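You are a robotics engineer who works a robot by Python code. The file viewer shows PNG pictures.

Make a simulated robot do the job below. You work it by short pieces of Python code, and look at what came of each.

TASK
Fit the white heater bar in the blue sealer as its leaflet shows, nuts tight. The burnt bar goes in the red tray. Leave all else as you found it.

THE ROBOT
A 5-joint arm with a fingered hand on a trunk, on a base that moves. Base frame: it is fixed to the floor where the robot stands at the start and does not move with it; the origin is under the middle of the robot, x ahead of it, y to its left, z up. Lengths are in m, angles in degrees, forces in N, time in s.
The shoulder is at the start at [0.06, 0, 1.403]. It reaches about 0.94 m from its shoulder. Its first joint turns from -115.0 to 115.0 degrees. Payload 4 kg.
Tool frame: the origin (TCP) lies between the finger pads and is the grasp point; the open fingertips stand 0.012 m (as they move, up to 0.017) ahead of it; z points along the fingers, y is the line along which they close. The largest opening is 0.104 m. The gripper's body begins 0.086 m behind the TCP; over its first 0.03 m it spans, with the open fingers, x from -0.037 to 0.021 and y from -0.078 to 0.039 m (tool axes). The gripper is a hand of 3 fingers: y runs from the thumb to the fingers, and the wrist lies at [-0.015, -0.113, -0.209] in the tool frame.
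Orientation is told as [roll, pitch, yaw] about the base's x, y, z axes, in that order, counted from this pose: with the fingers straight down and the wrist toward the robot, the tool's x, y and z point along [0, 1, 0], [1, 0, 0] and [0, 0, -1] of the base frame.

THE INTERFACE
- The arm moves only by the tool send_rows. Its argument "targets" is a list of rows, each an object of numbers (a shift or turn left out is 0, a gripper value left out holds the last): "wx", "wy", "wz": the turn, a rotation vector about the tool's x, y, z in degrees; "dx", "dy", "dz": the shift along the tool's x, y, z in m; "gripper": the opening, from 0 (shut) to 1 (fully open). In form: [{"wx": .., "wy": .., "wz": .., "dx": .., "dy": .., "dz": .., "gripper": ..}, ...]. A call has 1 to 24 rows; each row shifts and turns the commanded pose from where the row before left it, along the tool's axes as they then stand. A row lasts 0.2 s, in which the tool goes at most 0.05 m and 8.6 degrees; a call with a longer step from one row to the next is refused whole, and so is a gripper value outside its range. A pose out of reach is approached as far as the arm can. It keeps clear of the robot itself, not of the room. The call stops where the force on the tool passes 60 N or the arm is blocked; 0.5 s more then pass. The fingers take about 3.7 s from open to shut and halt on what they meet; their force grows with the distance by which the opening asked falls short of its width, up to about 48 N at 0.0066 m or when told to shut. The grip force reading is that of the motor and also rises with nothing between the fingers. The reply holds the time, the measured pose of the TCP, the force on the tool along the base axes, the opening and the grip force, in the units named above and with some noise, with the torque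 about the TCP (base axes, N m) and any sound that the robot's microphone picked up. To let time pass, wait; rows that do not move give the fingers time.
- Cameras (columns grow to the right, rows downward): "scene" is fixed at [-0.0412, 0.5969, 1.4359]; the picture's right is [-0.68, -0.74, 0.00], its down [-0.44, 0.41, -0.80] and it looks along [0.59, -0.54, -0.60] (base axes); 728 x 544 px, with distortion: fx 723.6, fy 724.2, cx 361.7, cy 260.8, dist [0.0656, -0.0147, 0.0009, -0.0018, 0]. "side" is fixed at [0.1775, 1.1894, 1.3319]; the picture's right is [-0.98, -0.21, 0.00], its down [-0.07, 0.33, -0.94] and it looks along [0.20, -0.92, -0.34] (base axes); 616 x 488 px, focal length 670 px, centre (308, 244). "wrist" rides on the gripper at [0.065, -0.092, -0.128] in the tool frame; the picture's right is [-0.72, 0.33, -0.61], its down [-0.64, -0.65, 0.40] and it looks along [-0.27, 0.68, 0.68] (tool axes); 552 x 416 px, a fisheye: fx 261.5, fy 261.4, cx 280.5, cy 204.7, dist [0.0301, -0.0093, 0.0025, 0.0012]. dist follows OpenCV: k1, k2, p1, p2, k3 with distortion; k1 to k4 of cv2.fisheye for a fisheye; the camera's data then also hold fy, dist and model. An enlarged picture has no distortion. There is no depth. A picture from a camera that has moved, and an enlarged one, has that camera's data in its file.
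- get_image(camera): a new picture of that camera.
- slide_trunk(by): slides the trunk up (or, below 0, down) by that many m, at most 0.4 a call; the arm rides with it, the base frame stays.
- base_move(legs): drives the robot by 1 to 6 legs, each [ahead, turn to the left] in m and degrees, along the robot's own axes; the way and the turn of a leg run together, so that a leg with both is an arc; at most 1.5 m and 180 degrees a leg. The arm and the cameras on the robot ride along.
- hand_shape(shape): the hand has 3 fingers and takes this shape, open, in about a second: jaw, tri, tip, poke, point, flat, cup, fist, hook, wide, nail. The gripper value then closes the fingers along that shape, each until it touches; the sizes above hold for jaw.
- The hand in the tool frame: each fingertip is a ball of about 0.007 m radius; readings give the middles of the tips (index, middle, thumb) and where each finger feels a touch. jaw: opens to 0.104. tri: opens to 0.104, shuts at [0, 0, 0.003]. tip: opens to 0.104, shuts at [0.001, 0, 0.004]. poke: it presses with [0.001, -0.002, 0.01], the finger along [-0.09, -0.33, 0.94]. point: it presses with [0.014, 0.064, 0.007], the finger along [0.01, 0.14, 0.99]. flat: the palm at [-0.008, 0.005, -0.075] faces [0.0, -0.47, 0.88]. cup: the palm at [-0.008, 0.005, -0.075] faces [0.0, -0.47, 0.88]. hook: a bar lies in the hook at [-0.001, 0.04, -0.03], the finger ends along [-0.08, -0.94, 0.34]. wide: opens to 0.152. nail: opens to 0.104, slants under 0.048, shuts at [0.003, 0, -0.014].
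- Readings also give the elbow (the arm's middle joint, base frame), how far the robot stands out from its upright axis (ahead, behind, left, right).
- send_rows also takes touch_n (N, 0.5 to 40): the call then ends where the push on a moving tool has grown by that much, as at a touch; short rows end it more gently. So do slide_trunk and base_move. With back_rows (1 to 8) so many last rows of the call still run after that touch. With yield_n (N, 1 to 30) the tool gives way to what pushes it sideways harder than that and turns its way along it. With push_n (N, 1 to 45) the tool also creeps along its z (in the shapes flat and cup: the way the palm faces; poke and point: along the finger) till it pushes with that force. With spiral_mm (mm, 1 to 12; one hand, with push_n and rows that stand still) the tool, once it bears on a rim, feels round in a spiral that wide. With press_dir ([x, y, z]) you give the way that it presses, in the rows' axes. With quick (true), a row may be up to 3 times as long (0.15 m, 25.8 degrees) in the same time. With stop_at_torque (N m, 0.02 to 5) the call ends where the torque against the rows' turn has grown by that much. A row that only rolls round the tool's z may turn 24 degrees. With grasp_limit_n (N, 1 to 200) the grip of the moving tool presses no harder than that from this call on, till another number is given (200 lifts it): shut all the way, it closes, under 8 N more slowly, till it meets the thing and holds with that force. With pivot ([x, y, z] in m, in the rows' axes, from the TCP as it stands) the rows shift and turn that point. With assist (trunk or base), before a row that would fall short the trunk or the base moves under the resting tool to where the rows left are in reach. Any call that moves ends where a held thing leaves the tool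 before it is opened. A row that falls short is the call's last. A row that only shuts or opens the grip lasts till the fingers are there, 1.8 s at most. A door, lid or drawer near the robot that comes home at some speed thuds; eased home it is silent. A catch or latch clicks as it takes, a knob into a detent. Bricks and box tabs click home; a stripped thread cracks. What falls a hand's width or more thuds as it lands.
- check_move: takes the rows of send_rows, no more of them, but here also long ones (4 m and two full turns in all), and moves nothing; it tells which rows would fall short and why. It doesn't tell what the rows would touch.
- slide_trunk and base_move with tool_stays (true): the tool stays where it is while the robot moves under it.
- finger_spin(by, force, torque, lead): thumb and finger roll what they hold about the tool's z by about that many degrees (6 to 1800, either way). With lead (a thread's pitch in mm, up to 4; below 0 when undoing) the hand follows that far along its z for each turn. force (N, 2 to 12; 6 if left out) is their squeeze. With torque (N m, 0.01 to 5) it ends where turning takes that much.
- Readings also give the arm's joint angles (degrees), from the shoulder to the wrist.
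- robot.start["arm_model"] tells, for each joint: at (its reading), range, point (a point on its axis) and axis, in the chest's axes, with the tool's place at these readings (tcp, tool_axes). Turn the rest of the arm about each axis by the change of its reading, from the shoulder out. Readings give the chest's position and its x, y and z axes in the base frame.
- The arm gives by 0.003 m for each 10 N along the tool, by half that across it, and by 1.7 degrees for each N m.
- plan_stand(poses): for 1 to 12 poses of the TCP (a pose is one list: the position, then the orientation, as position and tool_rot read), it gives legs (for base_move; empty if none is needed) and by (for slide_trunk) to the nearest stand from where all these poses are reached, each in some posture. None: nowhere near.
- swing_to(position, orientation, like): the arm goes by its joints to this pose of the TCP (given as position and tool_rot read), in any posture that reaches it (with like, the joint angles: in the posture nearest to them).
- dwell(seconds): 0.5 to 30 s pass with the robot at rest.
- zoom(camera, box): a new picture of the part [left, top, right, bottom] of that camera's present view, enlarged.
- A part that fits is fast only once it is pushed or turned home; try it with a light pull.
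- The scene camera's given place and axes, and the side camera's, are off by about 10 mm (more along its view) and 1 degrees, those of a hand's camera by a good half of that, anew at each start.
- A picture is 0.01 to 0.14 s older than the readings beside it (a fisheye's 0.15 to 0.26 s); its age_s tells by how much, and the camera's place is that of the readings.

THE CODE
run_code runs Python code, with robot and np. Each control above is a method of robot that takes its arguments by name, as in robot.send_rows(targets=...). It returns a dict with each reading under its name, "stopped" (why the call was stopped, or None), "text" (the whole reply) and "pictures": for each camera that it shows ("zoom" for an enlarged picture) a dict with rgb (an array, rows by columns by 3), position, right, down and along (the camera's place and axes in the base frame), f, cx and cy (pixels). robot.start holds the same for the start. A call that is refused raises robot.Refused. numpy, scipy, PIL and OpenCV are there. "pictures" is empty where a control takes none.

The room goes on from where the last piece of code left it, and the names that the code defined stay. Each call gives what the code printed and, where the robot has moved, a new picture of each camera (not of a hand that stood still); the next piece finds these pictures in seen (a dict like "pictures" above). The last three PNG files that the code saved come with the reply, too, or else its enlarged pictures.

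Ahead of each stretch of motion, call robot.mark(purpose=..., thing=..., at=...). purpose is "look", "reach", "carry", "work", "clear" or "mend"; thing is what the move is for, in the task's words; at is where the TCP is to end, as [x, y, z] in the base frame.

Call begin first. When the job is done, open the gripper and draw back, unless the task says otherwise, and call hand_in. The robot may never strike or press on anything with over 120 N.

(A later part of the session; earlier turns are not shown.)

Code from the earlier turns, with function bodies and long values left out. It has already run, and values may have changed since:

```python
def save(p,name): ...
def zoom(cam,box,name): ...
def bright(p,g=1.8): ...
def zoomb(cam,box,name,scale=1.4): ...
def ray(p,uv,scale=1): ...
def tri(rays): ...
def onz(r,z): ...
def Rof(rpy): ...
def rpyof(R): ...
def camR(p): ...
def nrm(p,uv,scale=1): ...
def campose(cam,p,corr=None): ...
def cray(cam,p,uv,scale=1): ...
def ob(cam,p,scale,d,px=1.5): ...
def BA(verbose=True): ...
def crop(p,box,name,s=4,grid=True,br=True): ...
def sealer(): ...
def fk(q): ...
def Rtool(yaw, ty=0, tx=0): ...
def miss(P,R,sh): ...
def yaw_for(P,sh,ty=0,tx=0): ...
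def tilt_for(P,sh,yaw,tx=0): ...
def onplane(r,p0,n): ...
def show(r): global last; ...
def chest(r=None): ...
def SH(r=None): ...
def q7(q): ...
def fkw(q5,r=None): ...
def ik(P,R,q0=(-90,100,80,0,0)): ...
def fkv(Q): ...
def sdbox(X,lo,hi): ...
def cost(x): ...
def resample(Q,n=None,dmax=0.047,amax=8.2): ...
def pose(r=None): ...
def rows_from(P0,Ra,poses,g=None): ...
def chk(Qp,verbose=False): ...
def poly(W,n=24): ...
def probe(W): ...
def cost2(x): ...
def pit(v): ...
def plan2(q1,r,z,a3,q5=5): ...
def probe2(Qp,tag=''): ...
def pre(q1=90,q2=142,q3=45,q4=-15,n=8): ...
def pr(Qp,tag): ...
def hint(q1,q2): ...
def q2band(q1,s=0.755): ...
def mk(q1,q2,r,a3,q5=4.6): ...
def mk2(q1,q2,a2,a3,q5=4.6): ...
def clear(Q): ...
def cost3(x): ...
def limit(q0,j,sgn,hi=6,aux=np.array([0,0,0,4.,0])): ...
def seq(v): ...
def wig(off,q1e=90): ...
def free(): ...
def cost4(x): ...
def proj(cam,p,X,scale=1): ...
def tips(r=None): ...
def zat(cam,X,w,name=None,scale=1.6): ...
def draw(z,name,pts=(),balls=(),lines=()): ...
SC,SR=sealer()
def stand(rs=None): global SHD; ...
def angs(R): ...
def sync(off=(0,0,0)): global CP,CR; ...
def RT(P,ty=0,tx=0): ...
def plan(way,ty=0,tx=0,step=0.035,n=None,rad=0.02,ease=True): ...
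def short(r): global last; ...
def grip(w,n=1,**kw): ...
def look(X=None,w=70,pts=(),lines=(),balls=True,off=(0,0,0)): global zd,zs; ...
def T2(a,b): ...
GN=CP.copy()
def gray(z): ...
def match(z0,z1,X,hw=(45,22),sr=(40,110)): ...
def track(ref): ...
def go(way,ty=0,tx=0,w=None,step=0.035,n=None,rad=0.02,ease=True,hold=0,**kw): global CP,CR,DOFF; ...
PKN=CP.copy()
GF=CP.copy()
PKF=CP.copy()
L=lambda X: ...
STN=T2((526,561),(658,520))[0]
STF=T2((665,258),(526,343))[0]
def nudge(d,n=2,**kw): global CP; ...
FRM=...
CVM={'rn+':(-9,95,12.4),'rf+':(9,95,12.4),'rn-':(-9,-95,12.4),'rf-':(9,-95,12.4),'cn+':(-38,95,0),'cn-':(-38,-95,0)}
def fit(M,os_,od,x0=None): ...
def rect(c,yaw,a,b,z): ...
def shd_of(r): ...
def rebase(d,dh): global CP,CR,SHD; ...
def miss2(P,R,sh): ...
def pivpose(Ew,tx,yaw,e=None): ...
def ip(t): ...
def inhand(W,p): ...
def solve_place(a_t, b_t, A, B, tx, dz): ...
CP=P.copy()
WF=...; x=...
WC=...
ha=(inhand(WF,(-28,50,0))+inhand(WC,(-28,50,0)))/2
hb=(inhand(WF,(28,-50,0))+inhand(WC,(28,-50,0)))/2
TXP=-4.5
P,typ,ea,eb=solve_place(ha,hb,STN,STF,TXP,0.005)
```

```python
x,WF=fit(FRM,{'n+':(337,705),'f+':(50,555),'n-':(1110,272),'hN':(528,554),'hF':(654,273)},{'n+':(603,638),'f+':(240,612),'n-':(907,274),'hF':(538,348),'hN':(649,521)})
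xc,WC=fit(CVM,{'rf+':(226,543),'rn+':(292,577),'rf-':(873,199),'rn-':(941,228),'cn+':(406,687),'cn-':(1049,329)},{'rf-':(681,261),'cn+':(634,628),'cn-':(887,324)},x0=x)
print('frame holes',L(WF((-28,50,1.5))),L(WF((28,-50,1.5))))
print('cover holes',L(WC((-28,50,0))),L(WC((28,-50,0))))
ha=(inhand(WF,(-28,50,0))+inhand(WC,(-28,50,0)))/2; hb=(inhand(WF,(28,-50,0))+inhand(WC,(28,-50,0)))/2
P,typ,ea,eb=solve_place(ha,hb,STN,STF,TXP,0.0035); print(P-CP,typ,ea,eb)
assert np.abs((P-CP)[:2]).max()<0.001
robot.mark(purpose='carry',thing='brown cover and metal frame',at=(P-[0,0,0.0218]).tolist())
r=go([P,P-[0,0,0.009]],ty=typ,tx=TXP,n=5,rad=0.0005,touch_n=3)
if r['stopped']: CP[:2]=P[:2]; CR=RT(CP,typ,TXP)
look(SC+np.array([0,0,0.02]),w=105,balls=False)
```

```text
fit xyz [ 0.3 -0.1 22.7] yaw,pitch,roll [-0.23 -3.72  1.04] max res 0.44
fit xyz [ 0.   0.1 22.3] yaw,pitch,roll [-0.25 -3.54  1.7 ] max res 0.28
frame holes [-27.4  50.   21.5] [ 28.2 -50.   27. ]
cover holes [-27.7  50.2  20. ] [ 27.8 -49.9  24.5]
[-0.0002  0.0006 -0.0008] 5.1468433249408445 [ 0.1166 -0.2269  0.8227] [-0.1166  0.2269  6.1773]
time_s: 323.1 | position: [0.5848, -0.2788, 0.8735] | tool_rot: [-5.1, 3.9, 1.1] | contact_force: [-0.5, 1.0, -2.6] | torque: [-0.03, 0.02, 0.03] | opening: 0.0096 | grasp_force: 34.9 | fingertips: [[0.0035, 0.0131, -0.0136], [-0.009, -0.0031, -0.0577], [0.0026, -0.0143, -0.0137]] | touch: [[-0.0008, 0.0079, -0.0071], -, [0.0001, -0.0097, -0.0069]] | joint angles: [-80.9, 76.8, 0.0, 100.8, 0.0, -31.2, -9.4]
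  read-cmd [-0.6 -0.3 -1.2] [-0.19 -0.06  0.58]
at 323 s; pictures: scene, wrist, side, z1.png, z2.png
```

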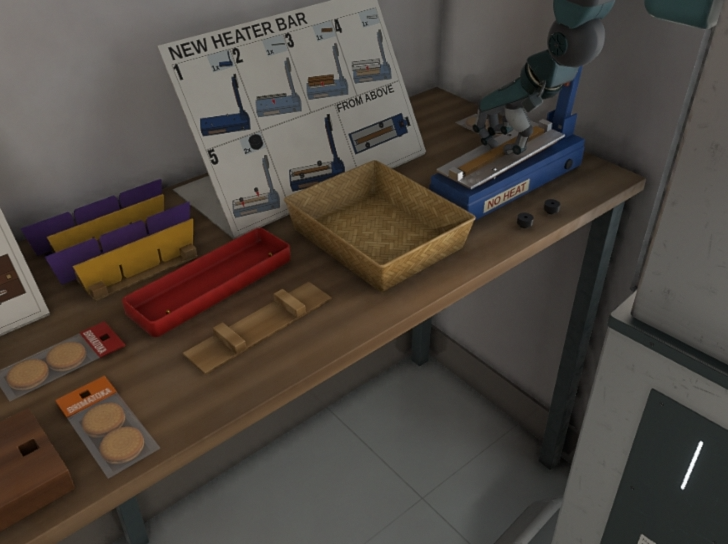

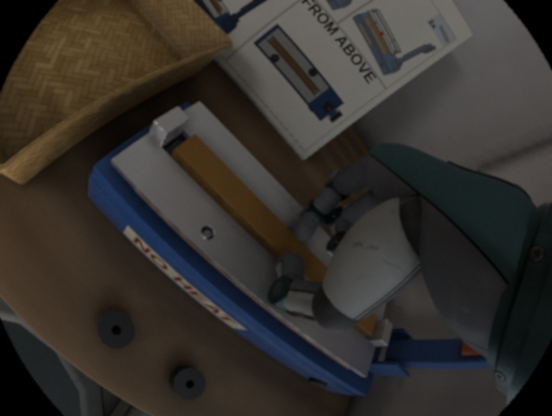

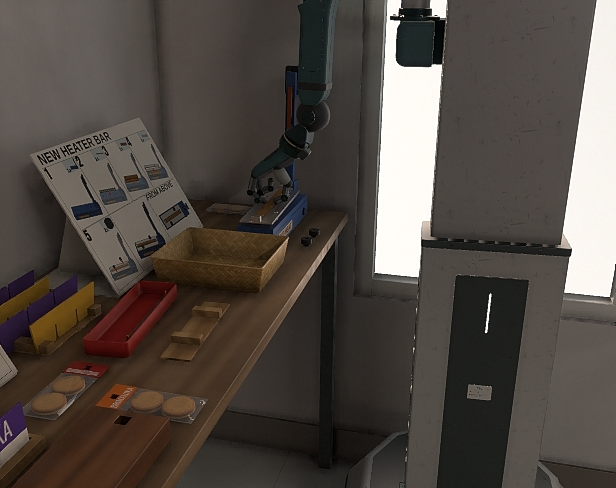

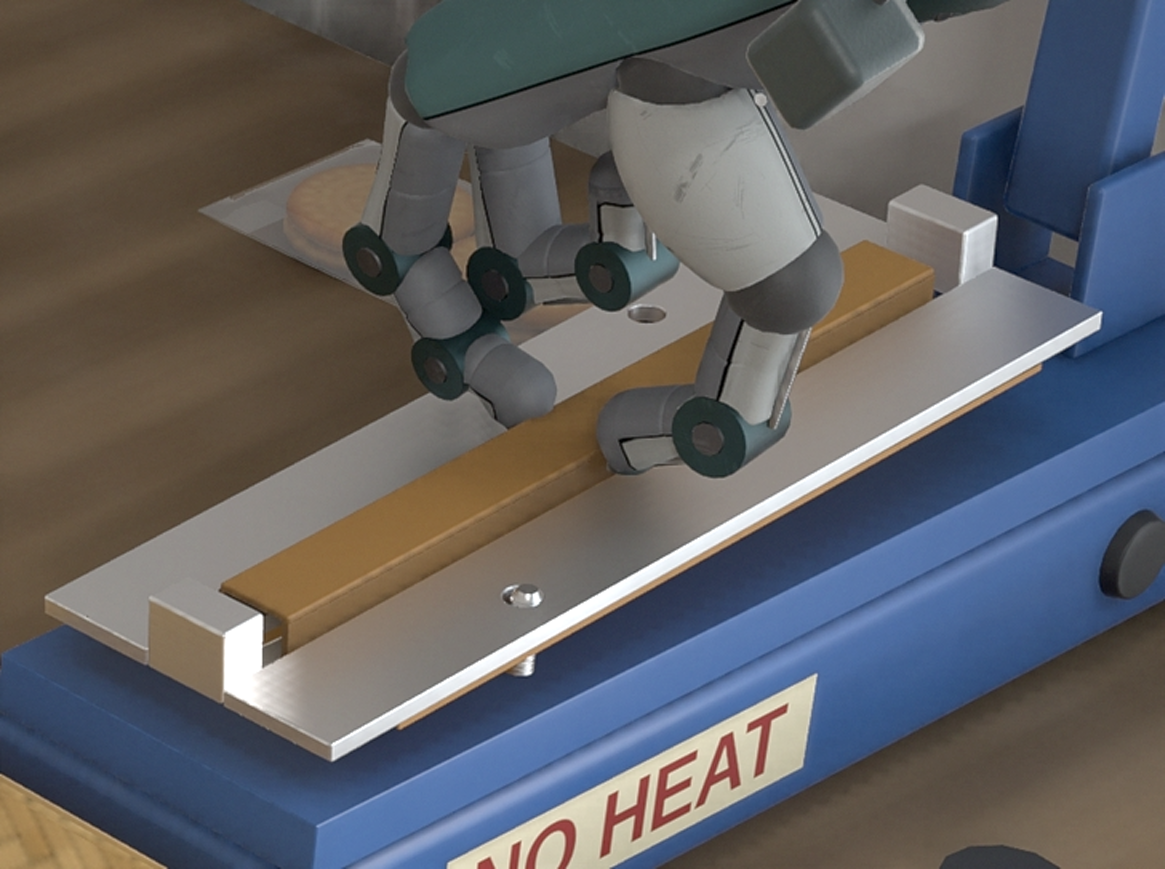

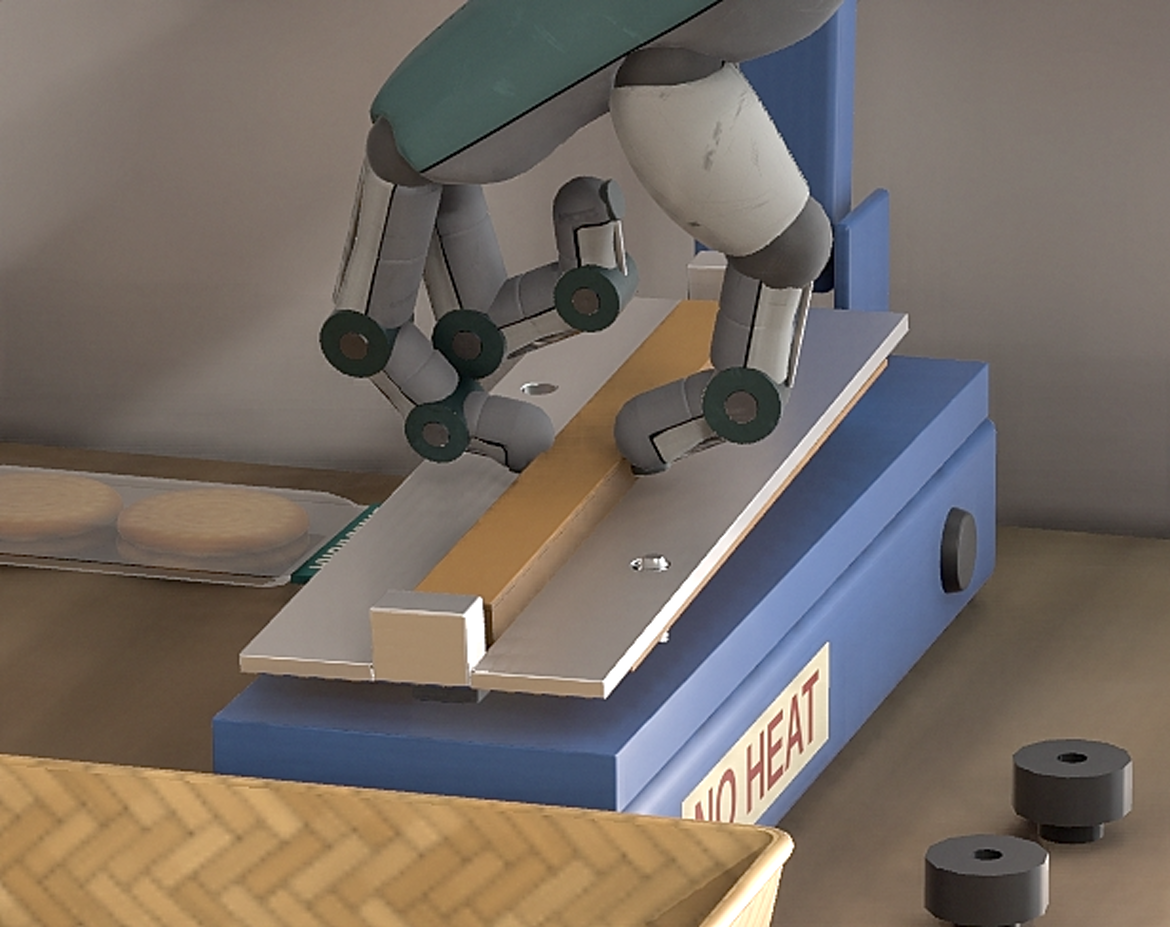

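```python
P=CP+[-0.0001,0,-0.014]
r=go([P],ty=typ,tx=TXP,n=6,touch_n=7)
if r['stopped']: CP[:2]=P[:2]; CR=RT(CP,typ,TXP)
look(SC+np.array([0,0,0.015]),w=105,balls=False)
```

```text
time_s: 324.6 | position: [0.5845, -0.2782, 0.8615] | tool_rot: [-5.1, 3.9, 1.1] | contact_force: [0.1, -2.6, 0.1] | torque: [0.06, -0.03, 0.04] | opening: 0.0099 | grasp_force: 35.1 | fingertips: [[0.0035, 0.0131, -0.0136], [-0.009, -0.0031, -0.0577], [0.0026, -0.0143, -0.0137]] | touch: [[0.0, 0.0075, -0.0073], -, [-0.0001, -0.0092, -0.0062]] | joint angles: [-81.0, 79.1, 0.0, 98.8, 0.0, -31.4, -9.3]
  read-cmd [-0.8  0.3  0.8] [-0.19 -0.06  0.58]
at 325 s; pictures: scene, wrist, side, z1.png, z2.png
```

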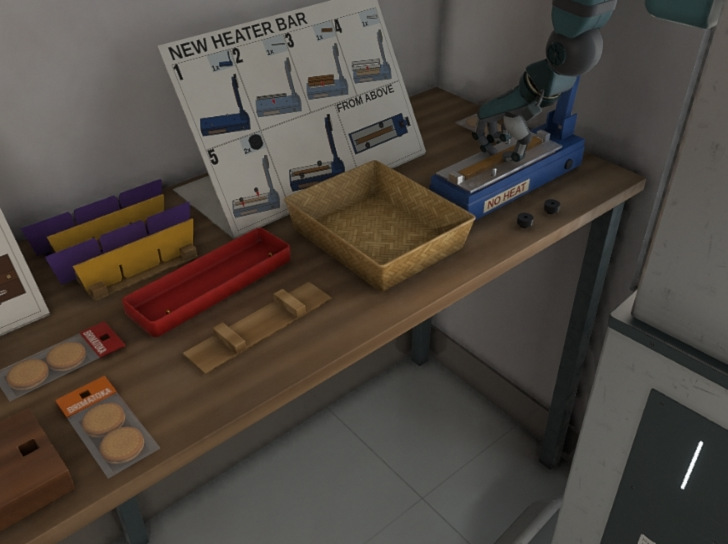

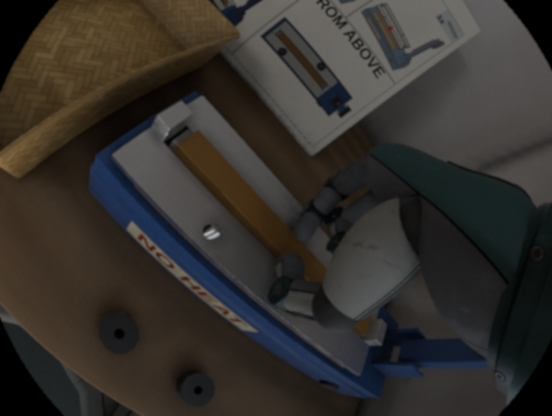

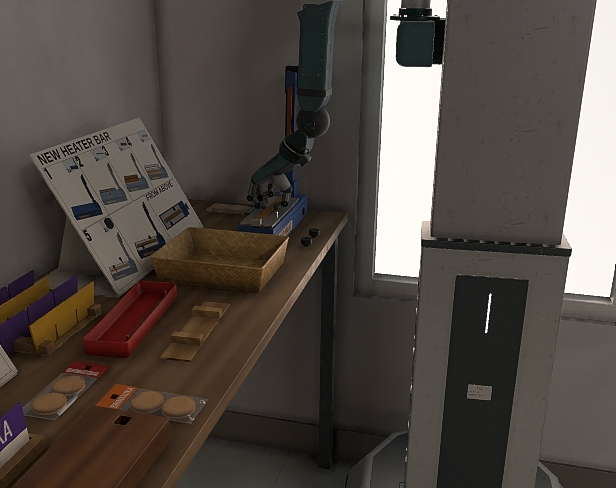

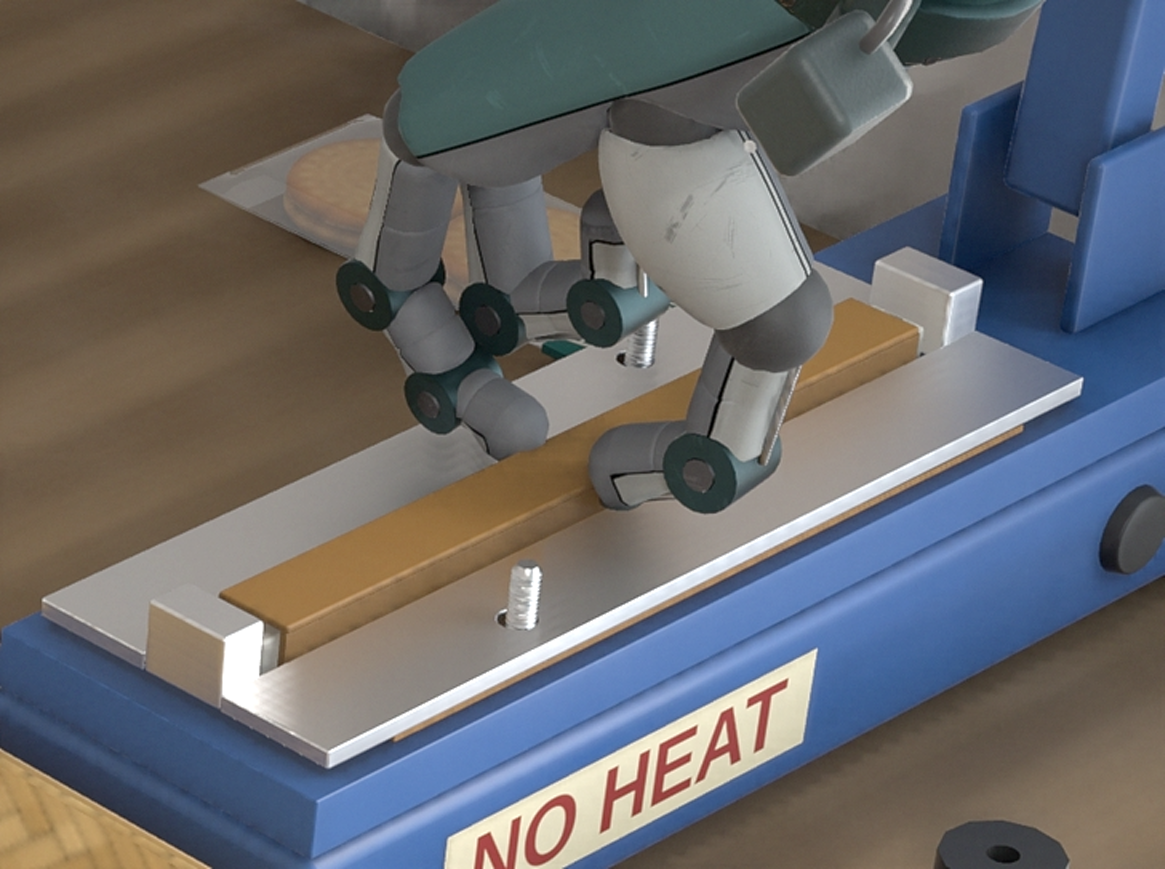

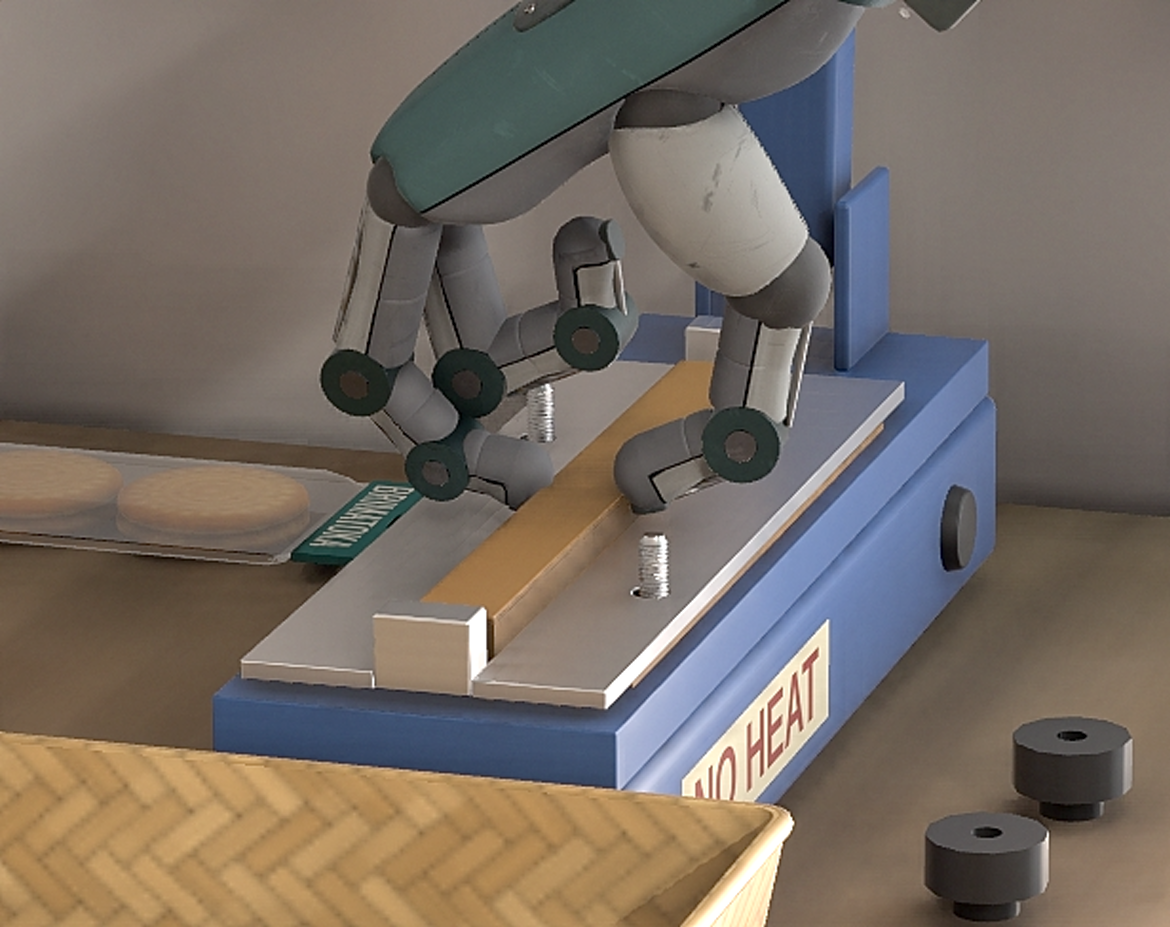

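```python
P=CP+[-0.0005,-0.0005,-0.001]
r=go([P],ty=typ,tx=TXP,n=1); CP=P.copy(); CR=RT(CP,typ,TXP)
robot.mark(purpose='clear',thing='brown cover and metal frame',at=[P[0],P[1],0.895])
r=grip(0.027)
NBF=np.array([0.4835,-0.2906,0.8166]); NBN=np.array([0.4877,-0.2262,0.8166])
print(PKF,PKN,GF,GN)
robot.mark(purpose='reach',thing='nut',at=NBF.tolist())
r=go([[P[0],P[1],0.897],[NBF[0],NBF[1]-0.001,0.893]],ty=0,tx=0,n=8,rad=0.02,w=0.04)
look(SC+np.array([0,0,0.015]),w=105,balls=False)
```

```text
time_s: 325.0 | position: [0.5845, -0.2781, 0.8613] | tool_rot: [-5.1, 3.9, 1.1] | contact_force: [-1.0, -2.7, 4.1] | torque: [0.06, -0.03, 0.01] | opening: 0.01 | grasp_force: 35.2 | fingertips: [[0.0035, 0.0131, -0.0136], [-0.009, -0.0031, -0.0577], [0.0026, -0.0143, -0.0137]] | touch: [[0.0003, 0.0084, -0.0072], -, [0.0003, -0.0098, -0.0068]] | joint angles: [-81.0, 79.1, 0.0, 98.8, 0.0, -31.5, -9.3]
  read-cmd [-0.3  0.9  1.6] [-0.13 -0.06  0.58]
time_s: 326.7 | position: [0.5847, -0.2778, 0.8613] | tool_rot: [-5.1, 3.9, 1.1] | contact_force: [0.9, 0.2, 0.8] | mean force: [0.03, -1.63, 0.38] | torque: [0.02, -0.01, -0.01] | opening: 0.0277 | grasp_force: 0.1 | fingertips: [[0.0019, 0.0206, -0.0142], [-0.0088, -0.0047, -0.0481], [0.0017, -0.0213, -0.0145]] | joint angles: [-81.0, 79.1, 0.0, 98.7, 0.0, -31.3, -9.3]
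[ 0.4832 -0.2971  0.8151] [ 0.4871 -0.2289  0.814 ] [ 0.6088 -0.331   0.8808] [ 0.5574 -0.2289  0.8816]
time_s: 328.8 | position: [0.482, -0.2922, 0.8919] | tool_rot: [0.0, -0.5, -10.9] | contact_force: [0.5, -0.9, -0.8] | torque: [-0.02, 0.05, 0.04] | opening: 0.04 | grasp_force: 0.1 | fingertips: [[0.0005, 0.0272, -0.014], [-0.009, -0.0039, -0.0477], [0.0015, -0.028, -0.0153]] | joint angles: [-76.5, 75.6, 0.0, 120.6, 0.0, -53.8, 0.0]
  read-cmd [-1.5 -0.6 -1.1] [-0.06 -0.    0.5 ]
at 329 s; pictures: scene, wrist, side, z1.png, z2.png
```

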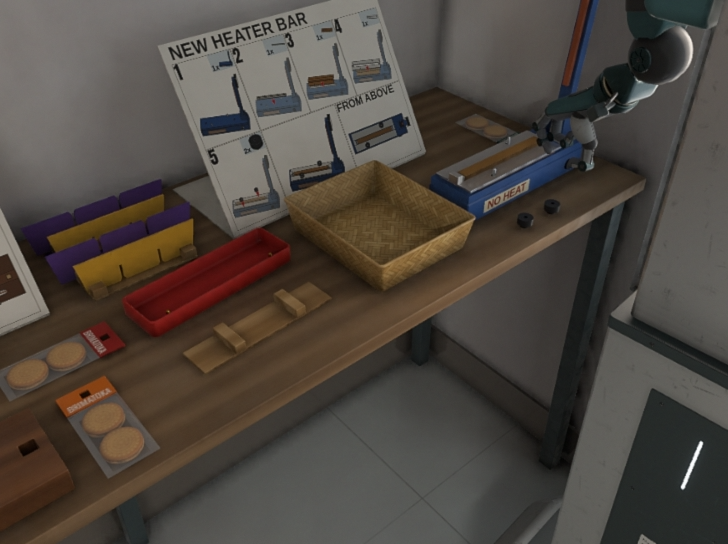

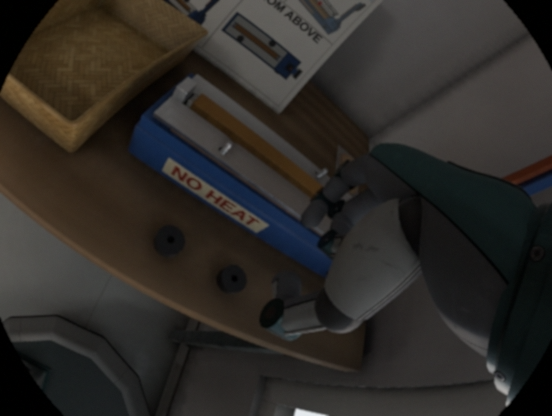

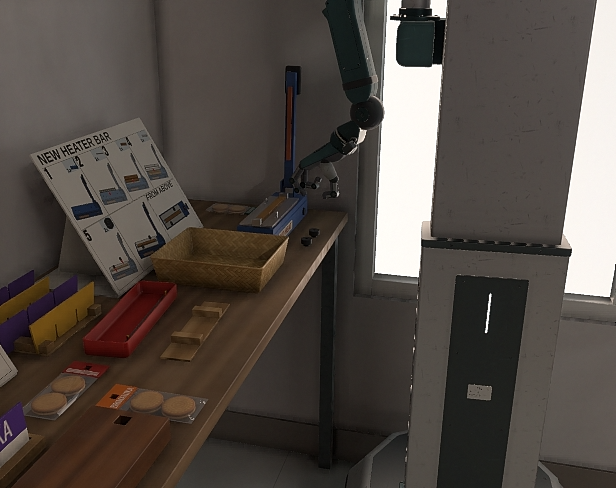

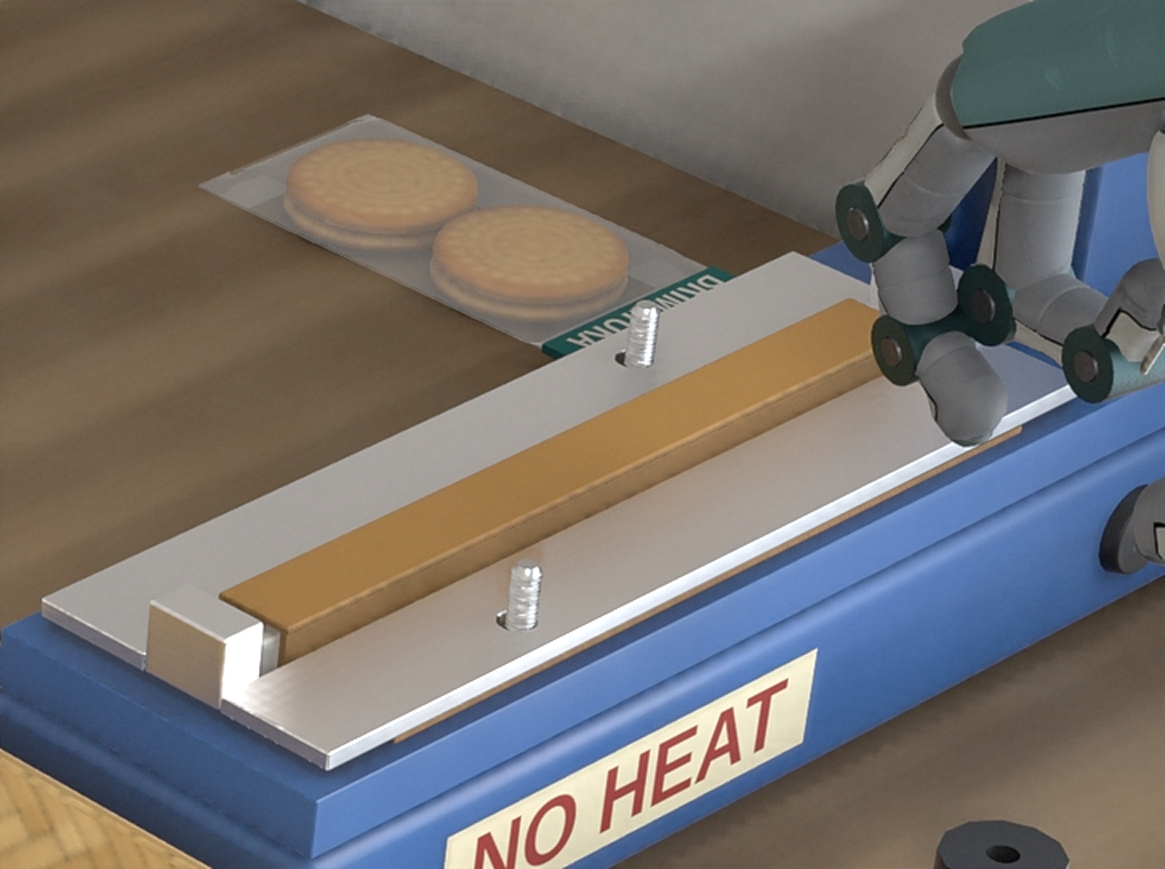

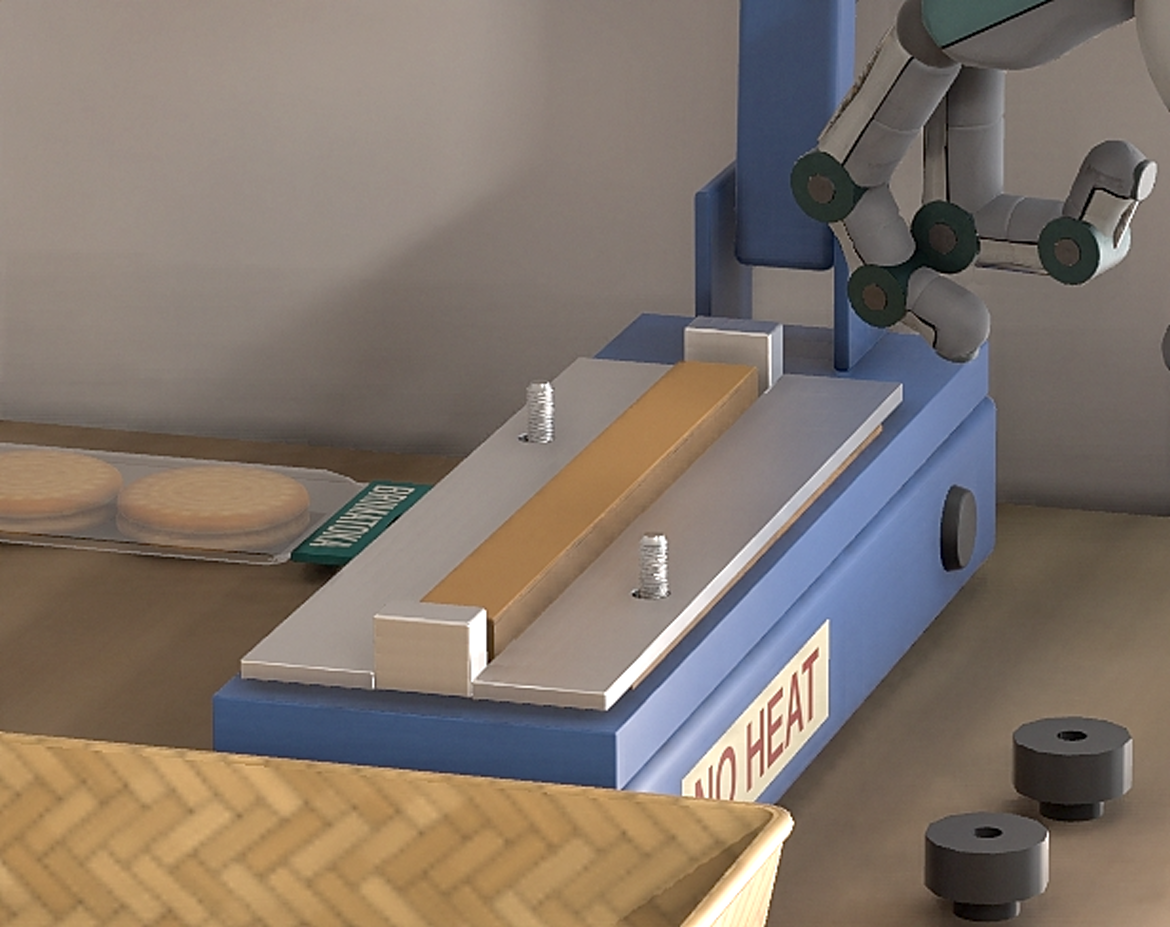

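```python
x,WF=fit(FRM,{'n+':(328,756),'f+':(42,598),'f-':(792,251),'hN':(517,622),'hF':(634,359)},{'n+':(606,694),'f+':(243,660),'n-':(902,384),'f-':(581,357),'hF':(536,438),'hN':(651,594)})
r=short(robot.hand_shape(shape='tip'))
r=go([[NBF[0],NBF[1]-0.002,0.878]],ty=0,tx=0,w=0.034,n=10)
r=go([[NBF[0],NBF[1]-0.002,0.829]],ty=0,tx=0,n=5)
print(tips()-NBF)
look(NBF+[0,0,0.002],w=50,balls=True,off=(0.0005,0.0015,-0.001),pts=[NBF])
```

```text
fit xyz [0.3 1.4 0.4] yaw,pitch,roll [ 0.14 -0.   -0.18] max res 0.41
time_s: 329.7 | position: [0.4822, -0.2924, 0.8919] | tool_rot: [0.0, -0.4, -10.8] | contact_force: [1.0, 0.1, -0.7] | torque: [0.01, -0.02, 0.01] | opening: 0.09 | grasp_force: 0.1 | fingertips: [[0.0002, 0.0574, 0.0019], [-0.009, -0.0039, -0.0477], [0.001, -0.0577, 0.0018]] | joint angles: [-76.4, 75.6, 0.0, 120.6, 0.0, -53.7, -0.1]
time_s: 333.0 | position: [0.4827, -0.2926, 0.878] | tool_rot: [-0.1, -0.4, -10.9] | contact_force: [-0.1, 0.0, 0.8] | torque: [-0.01, 0.0, 0.02] | opening: 0.0322 | grasp_force: 0.1 | fingertips: [[-0.0001, 0.0234, 0.0041], [-0.009, -0.0039, -0.0477], [-0.0002, -0.0258, 0.0026]] | joint angles: [-76.3, 78.2, 0.0, 118.2, 0.0, -53.8, -0.1]
  read-cmd [-0.8  0.   0. ] [0.08 0.1  0.4 ]
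time_s: 334.3 | position: [0.4813, -0.2918, 0.827] | tool_rot: [-0.1, -0.4, -10.9] | contact_force: [0.4, -0.1, -0.4] | torque: [0.0, -0.01, 0.01] | opening: 0.0322 | grasp_force: 0.1 | fingertips: [[-0.0001, 0.0234, 0.0041], [-0.009, -0.0039, -0.0477], [-0.0002, -0.0258, 0.0026]] | joint angles: [-76.4, 86.5, 0.0, 110.1, 0.0, -54.0, -0.1]
  read-cmd [-2.2  0.8 -2. ] [0.08 0.1  0.4 ]
[[ 0.0208 -0.0057  0.0065]
 [-0.008  -0.0092  0.0581]
 [-0.0276  0.0035  0.0076]]
at 334 s; pictures: scene, wrist, side, z1.png, z2.png
```

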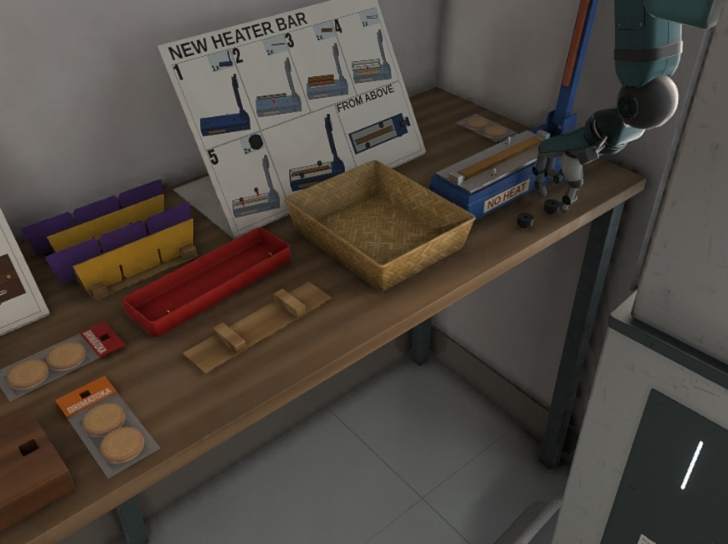

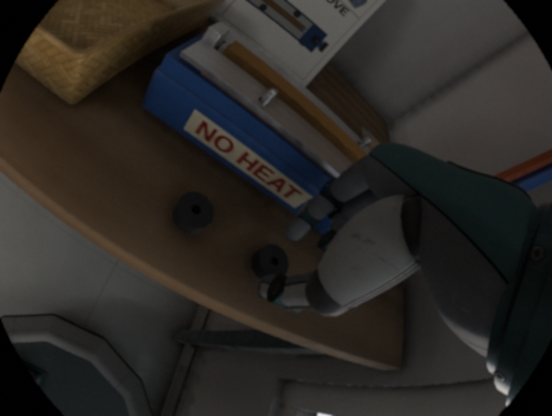

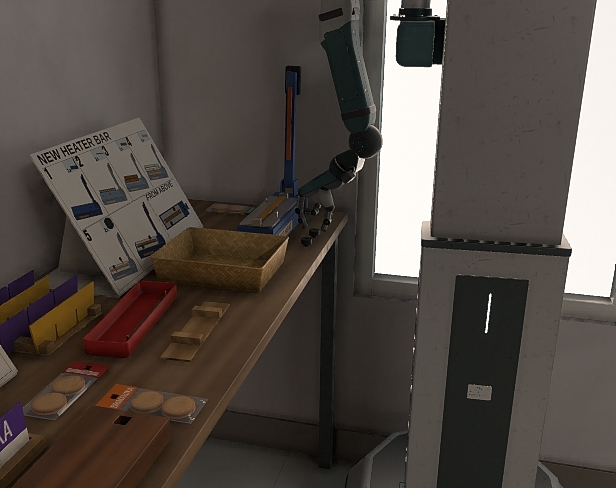

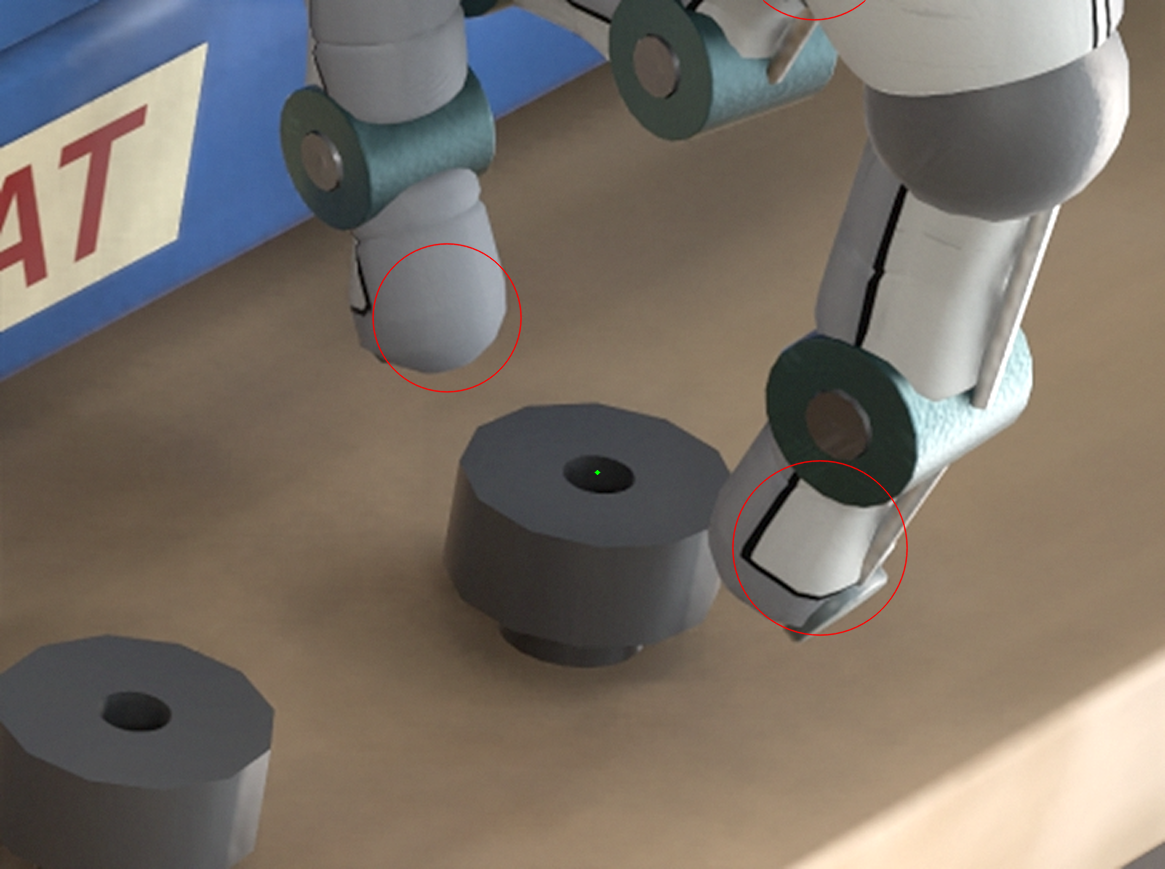

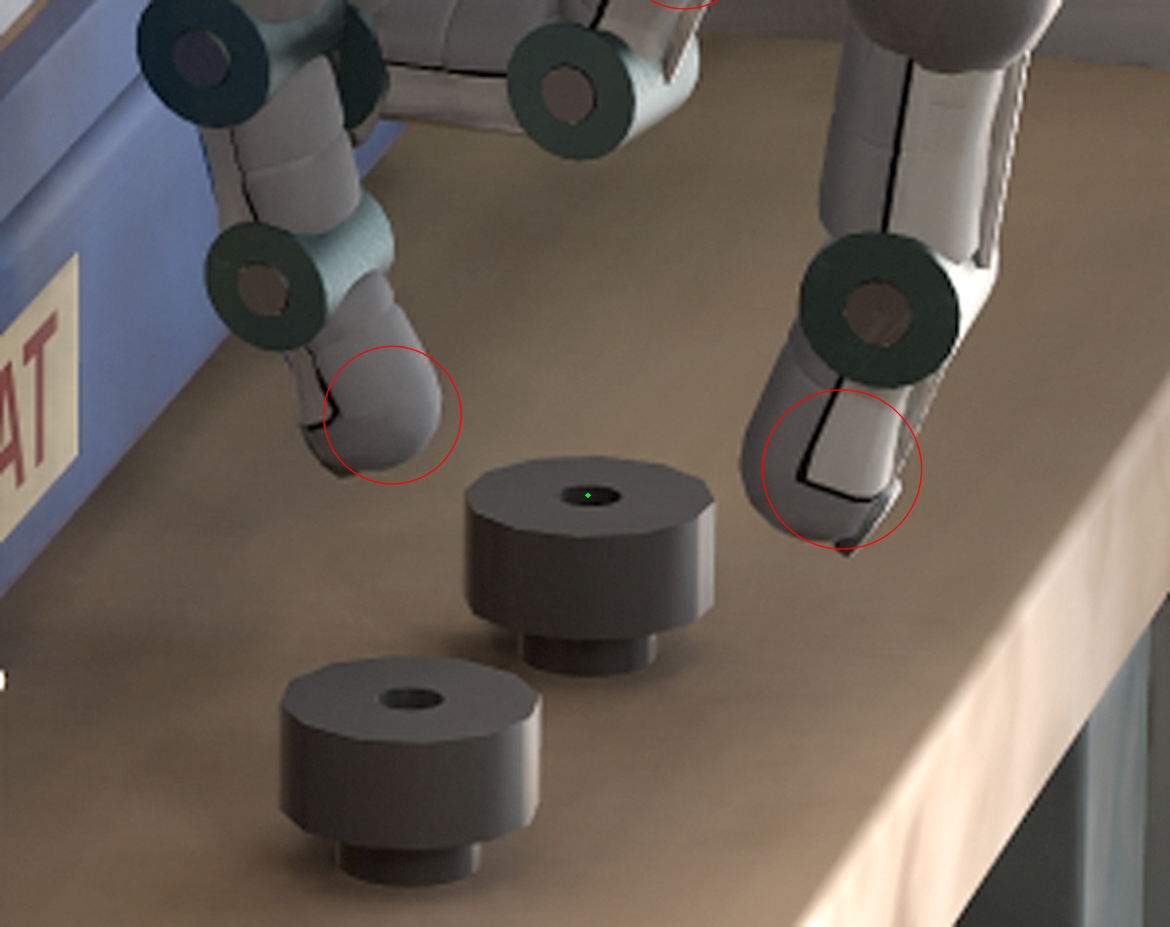

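```python
ix=T2((431,298),(372,401))[0]; th=T2((797,533),(821,462))[0]; nt=T2((599,474),(590,495))[0]; NBN=T2((137,711),(411,698))[0]
u=(ix-th)/np.linalg.norm(ix-th); m=((ix-0.007*u)+(th+0.008*u))/2
print(ix-nt,th-nt,m-nt,NBN); OFFT=m-CP; print(OFFT)
P=nt+[0.0002,0,-0.004]-OFFT; print(P-CP)
robot.mark(purpose='reach',thing='nut',at=P.tolist())
r=go([P+[0,0,0.006],P],ty=0,tx=0,n=3,rad=0.002)
r=grip(0.0,grasp_limit_n=8)
PN0=P.copy(); NT0=nt.copy()
look(NBF+[0,0,0.002],w=50,balls=False,pts=[nt])
```

```text
[ 0.0237 -0.0044  0.0067] [-0.0247  0.0057  0.0075] [-0.      0.0005  0.0071] [ 0.4878 -0.2267  0.8164]
[-0.0003  0.0025 -0.0054]
[ 0.0002 -0.0005 -0.0111]
time_s: 335.2 | position: [0.4838, -0.2923, 0.8166] | tool_rot: [-0.1, -0.4, -10.9] | contact_force: [0.1, -0.4, 0.3] | torque: [0.01, -0.02, 0.02] | opening: 0.0322 | grasp_force: 0.0 | fingertips: [[-0.0001, 0.0234, 0.0041], [-0.009, -0.0039, -0.0477], [-0.0002, -0.0258, 0.0026]] | joint angles: [-76.3, 88.3, 0.0, 108.1, 0.0, -53.8, -0.2]
  read-cmd [ 0.1  0.8 -1.3] [0.15 0.1  0.4 ]
time_s: 336.5 | position: [0.4838, -0.2923, 0.8169] | tool_rot: [-0.1, -0.4, -10.9] | contact_force: [-0.1, 0.6, 0.5] | mean force: [0.03, 0.17, -0.01] | torque: [0.01, 0.01, 0.0] | opening: 0.0204 | grasp_force: 7.8 | fingertips: [[-0.0004, 0.0166, 0.0035], [-0.0092, -0.0026, -0.0517], [0.0005, -0.0179, 0.0034]] | touch: [[0.0004, 0.0129, 0.0041], -, [-0.0003, -0.0122, 0.003]] | joint angles: [-76.3, 88.3, 0.0, 108.1, 0.0, -53.8, -0.2]
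at 337 s; pictures: scene, wrist, side, z1.png, z2.png
```

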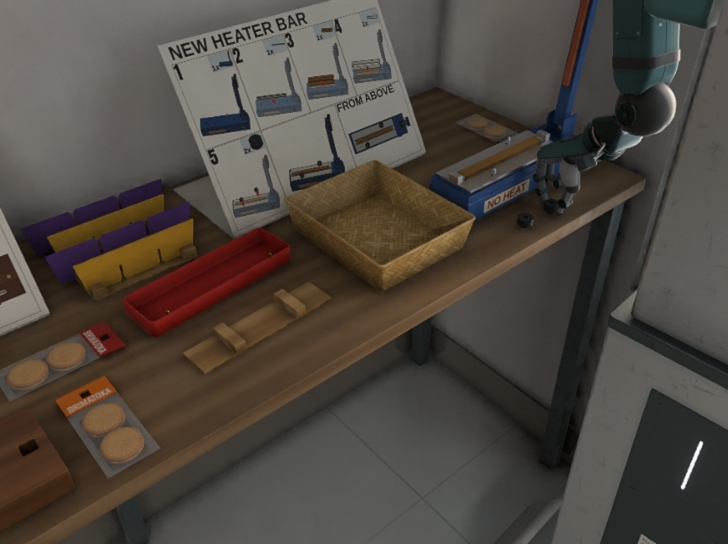

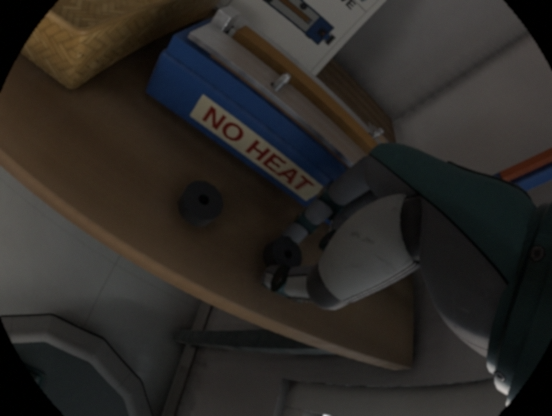

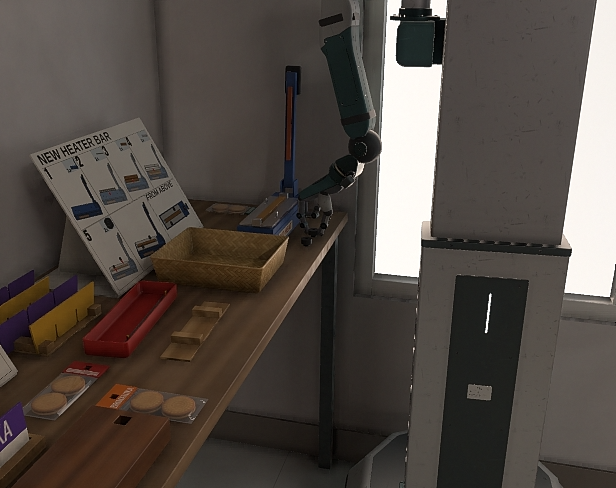

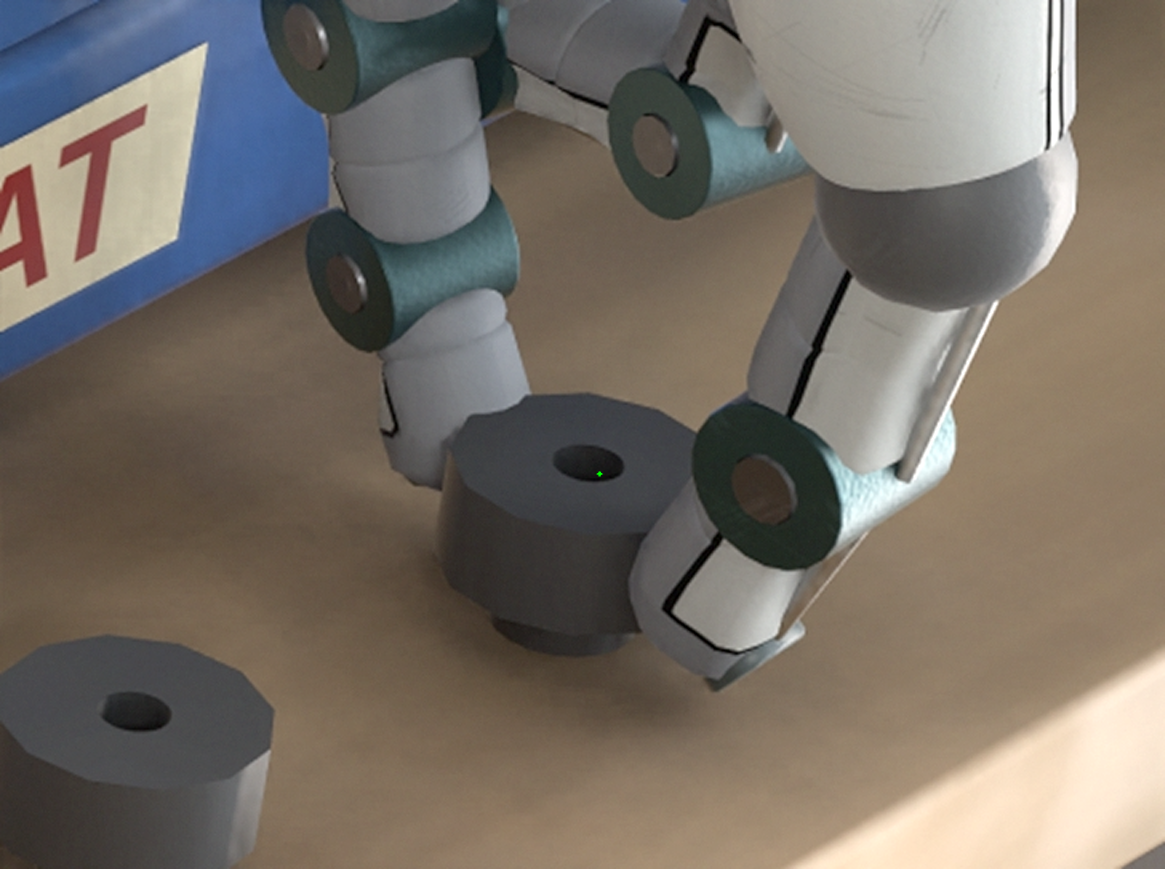

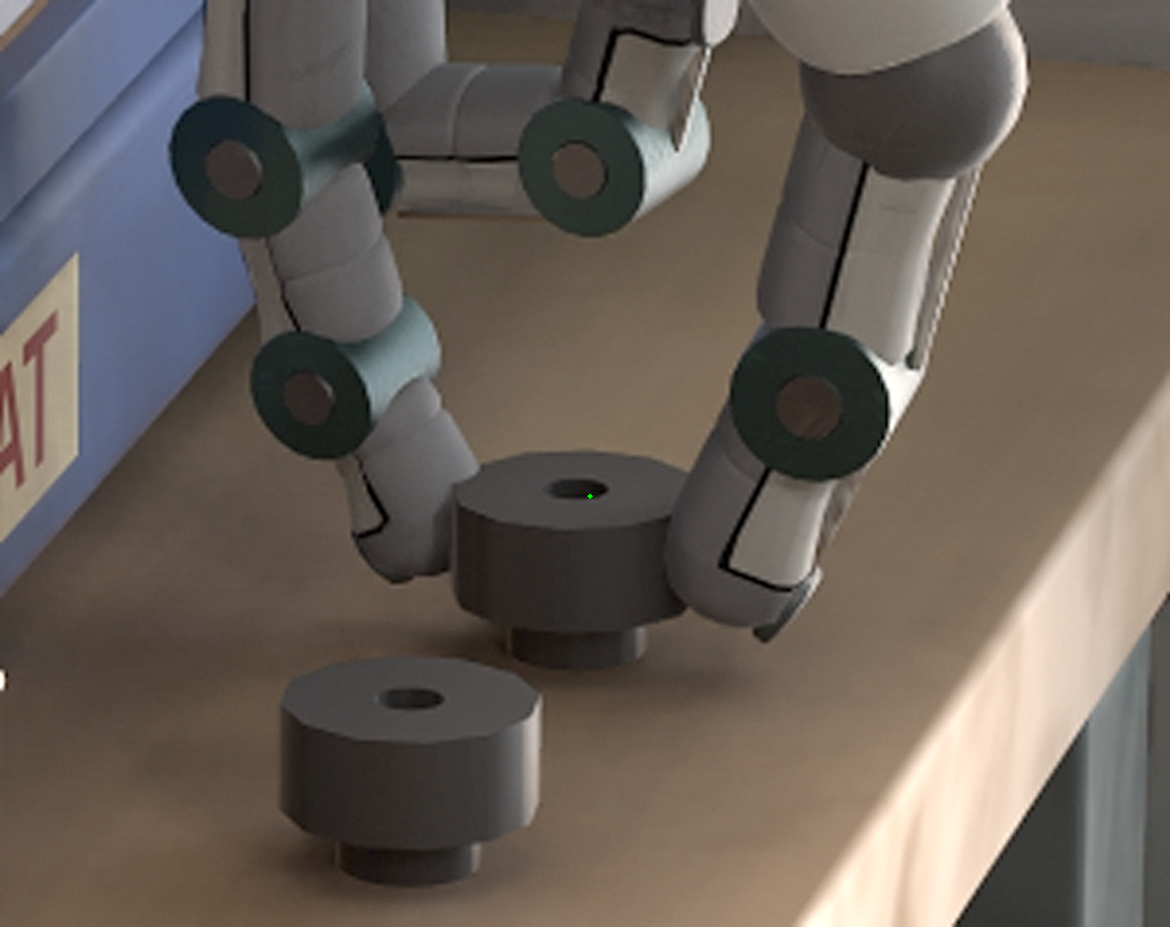

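```python
nt=T2((589,463),(578,489))[0]; n_t=CR.T@(nt-CP); print(nt,n_t)
def over(X,n_t,tx=0):
    P=X.copy()
    for _ in range(3): P=X-RT(P,0,tx)@n_t
    return P
P=over(STF+[0,0,0.0175+0.004],n_t)
robot.mark(purpose='carry',thing='nut',at=(P-[0,0,0.014]).tolist())
r=go([[CP[0],CP[1],0.912],[P[0],P[1],0.910],P],ty=0,tx=0,n=12,rad=0.035,hold=1)
look(STF+[0,0,0.01],w=45,balls=False,pts=[STF,STF+[0,0,0.0215]])
```

```text
[ 0.4846 -0.2908  0.817 ] [0.0025 0.0004 0.0009]
time_s: 339.3 | position: [0.6085, -0.3298, 0.8968] | tool_rot: [0.0, -0.2, -12.4] | contact_force: [-0.7, 0.0, -0.4] | torque: [0.0, 0.0, -0.01] | opening: 0.02 | grasp_force: 8.2 | fingertips: [[-0.0004, 0.0166, 0.0035], [-0.0077, -0.0017, -0.0593], [0.0005, -0.0179, 0.0034]] | touch: [[0.0002, 0.0129, 0.004], -, [-0.0004, -0.0123, 0.003]] | joint angles: [-75.0, 74.8, 0.0, 100.1, 0.0, -32.1, 0.0]
  read-cmd [-1.1  0.1 -0.7] [-0.03  0.    0.2 ]
at 339 s; pictures: scene, wrist, side, z1.png, z2.png
```

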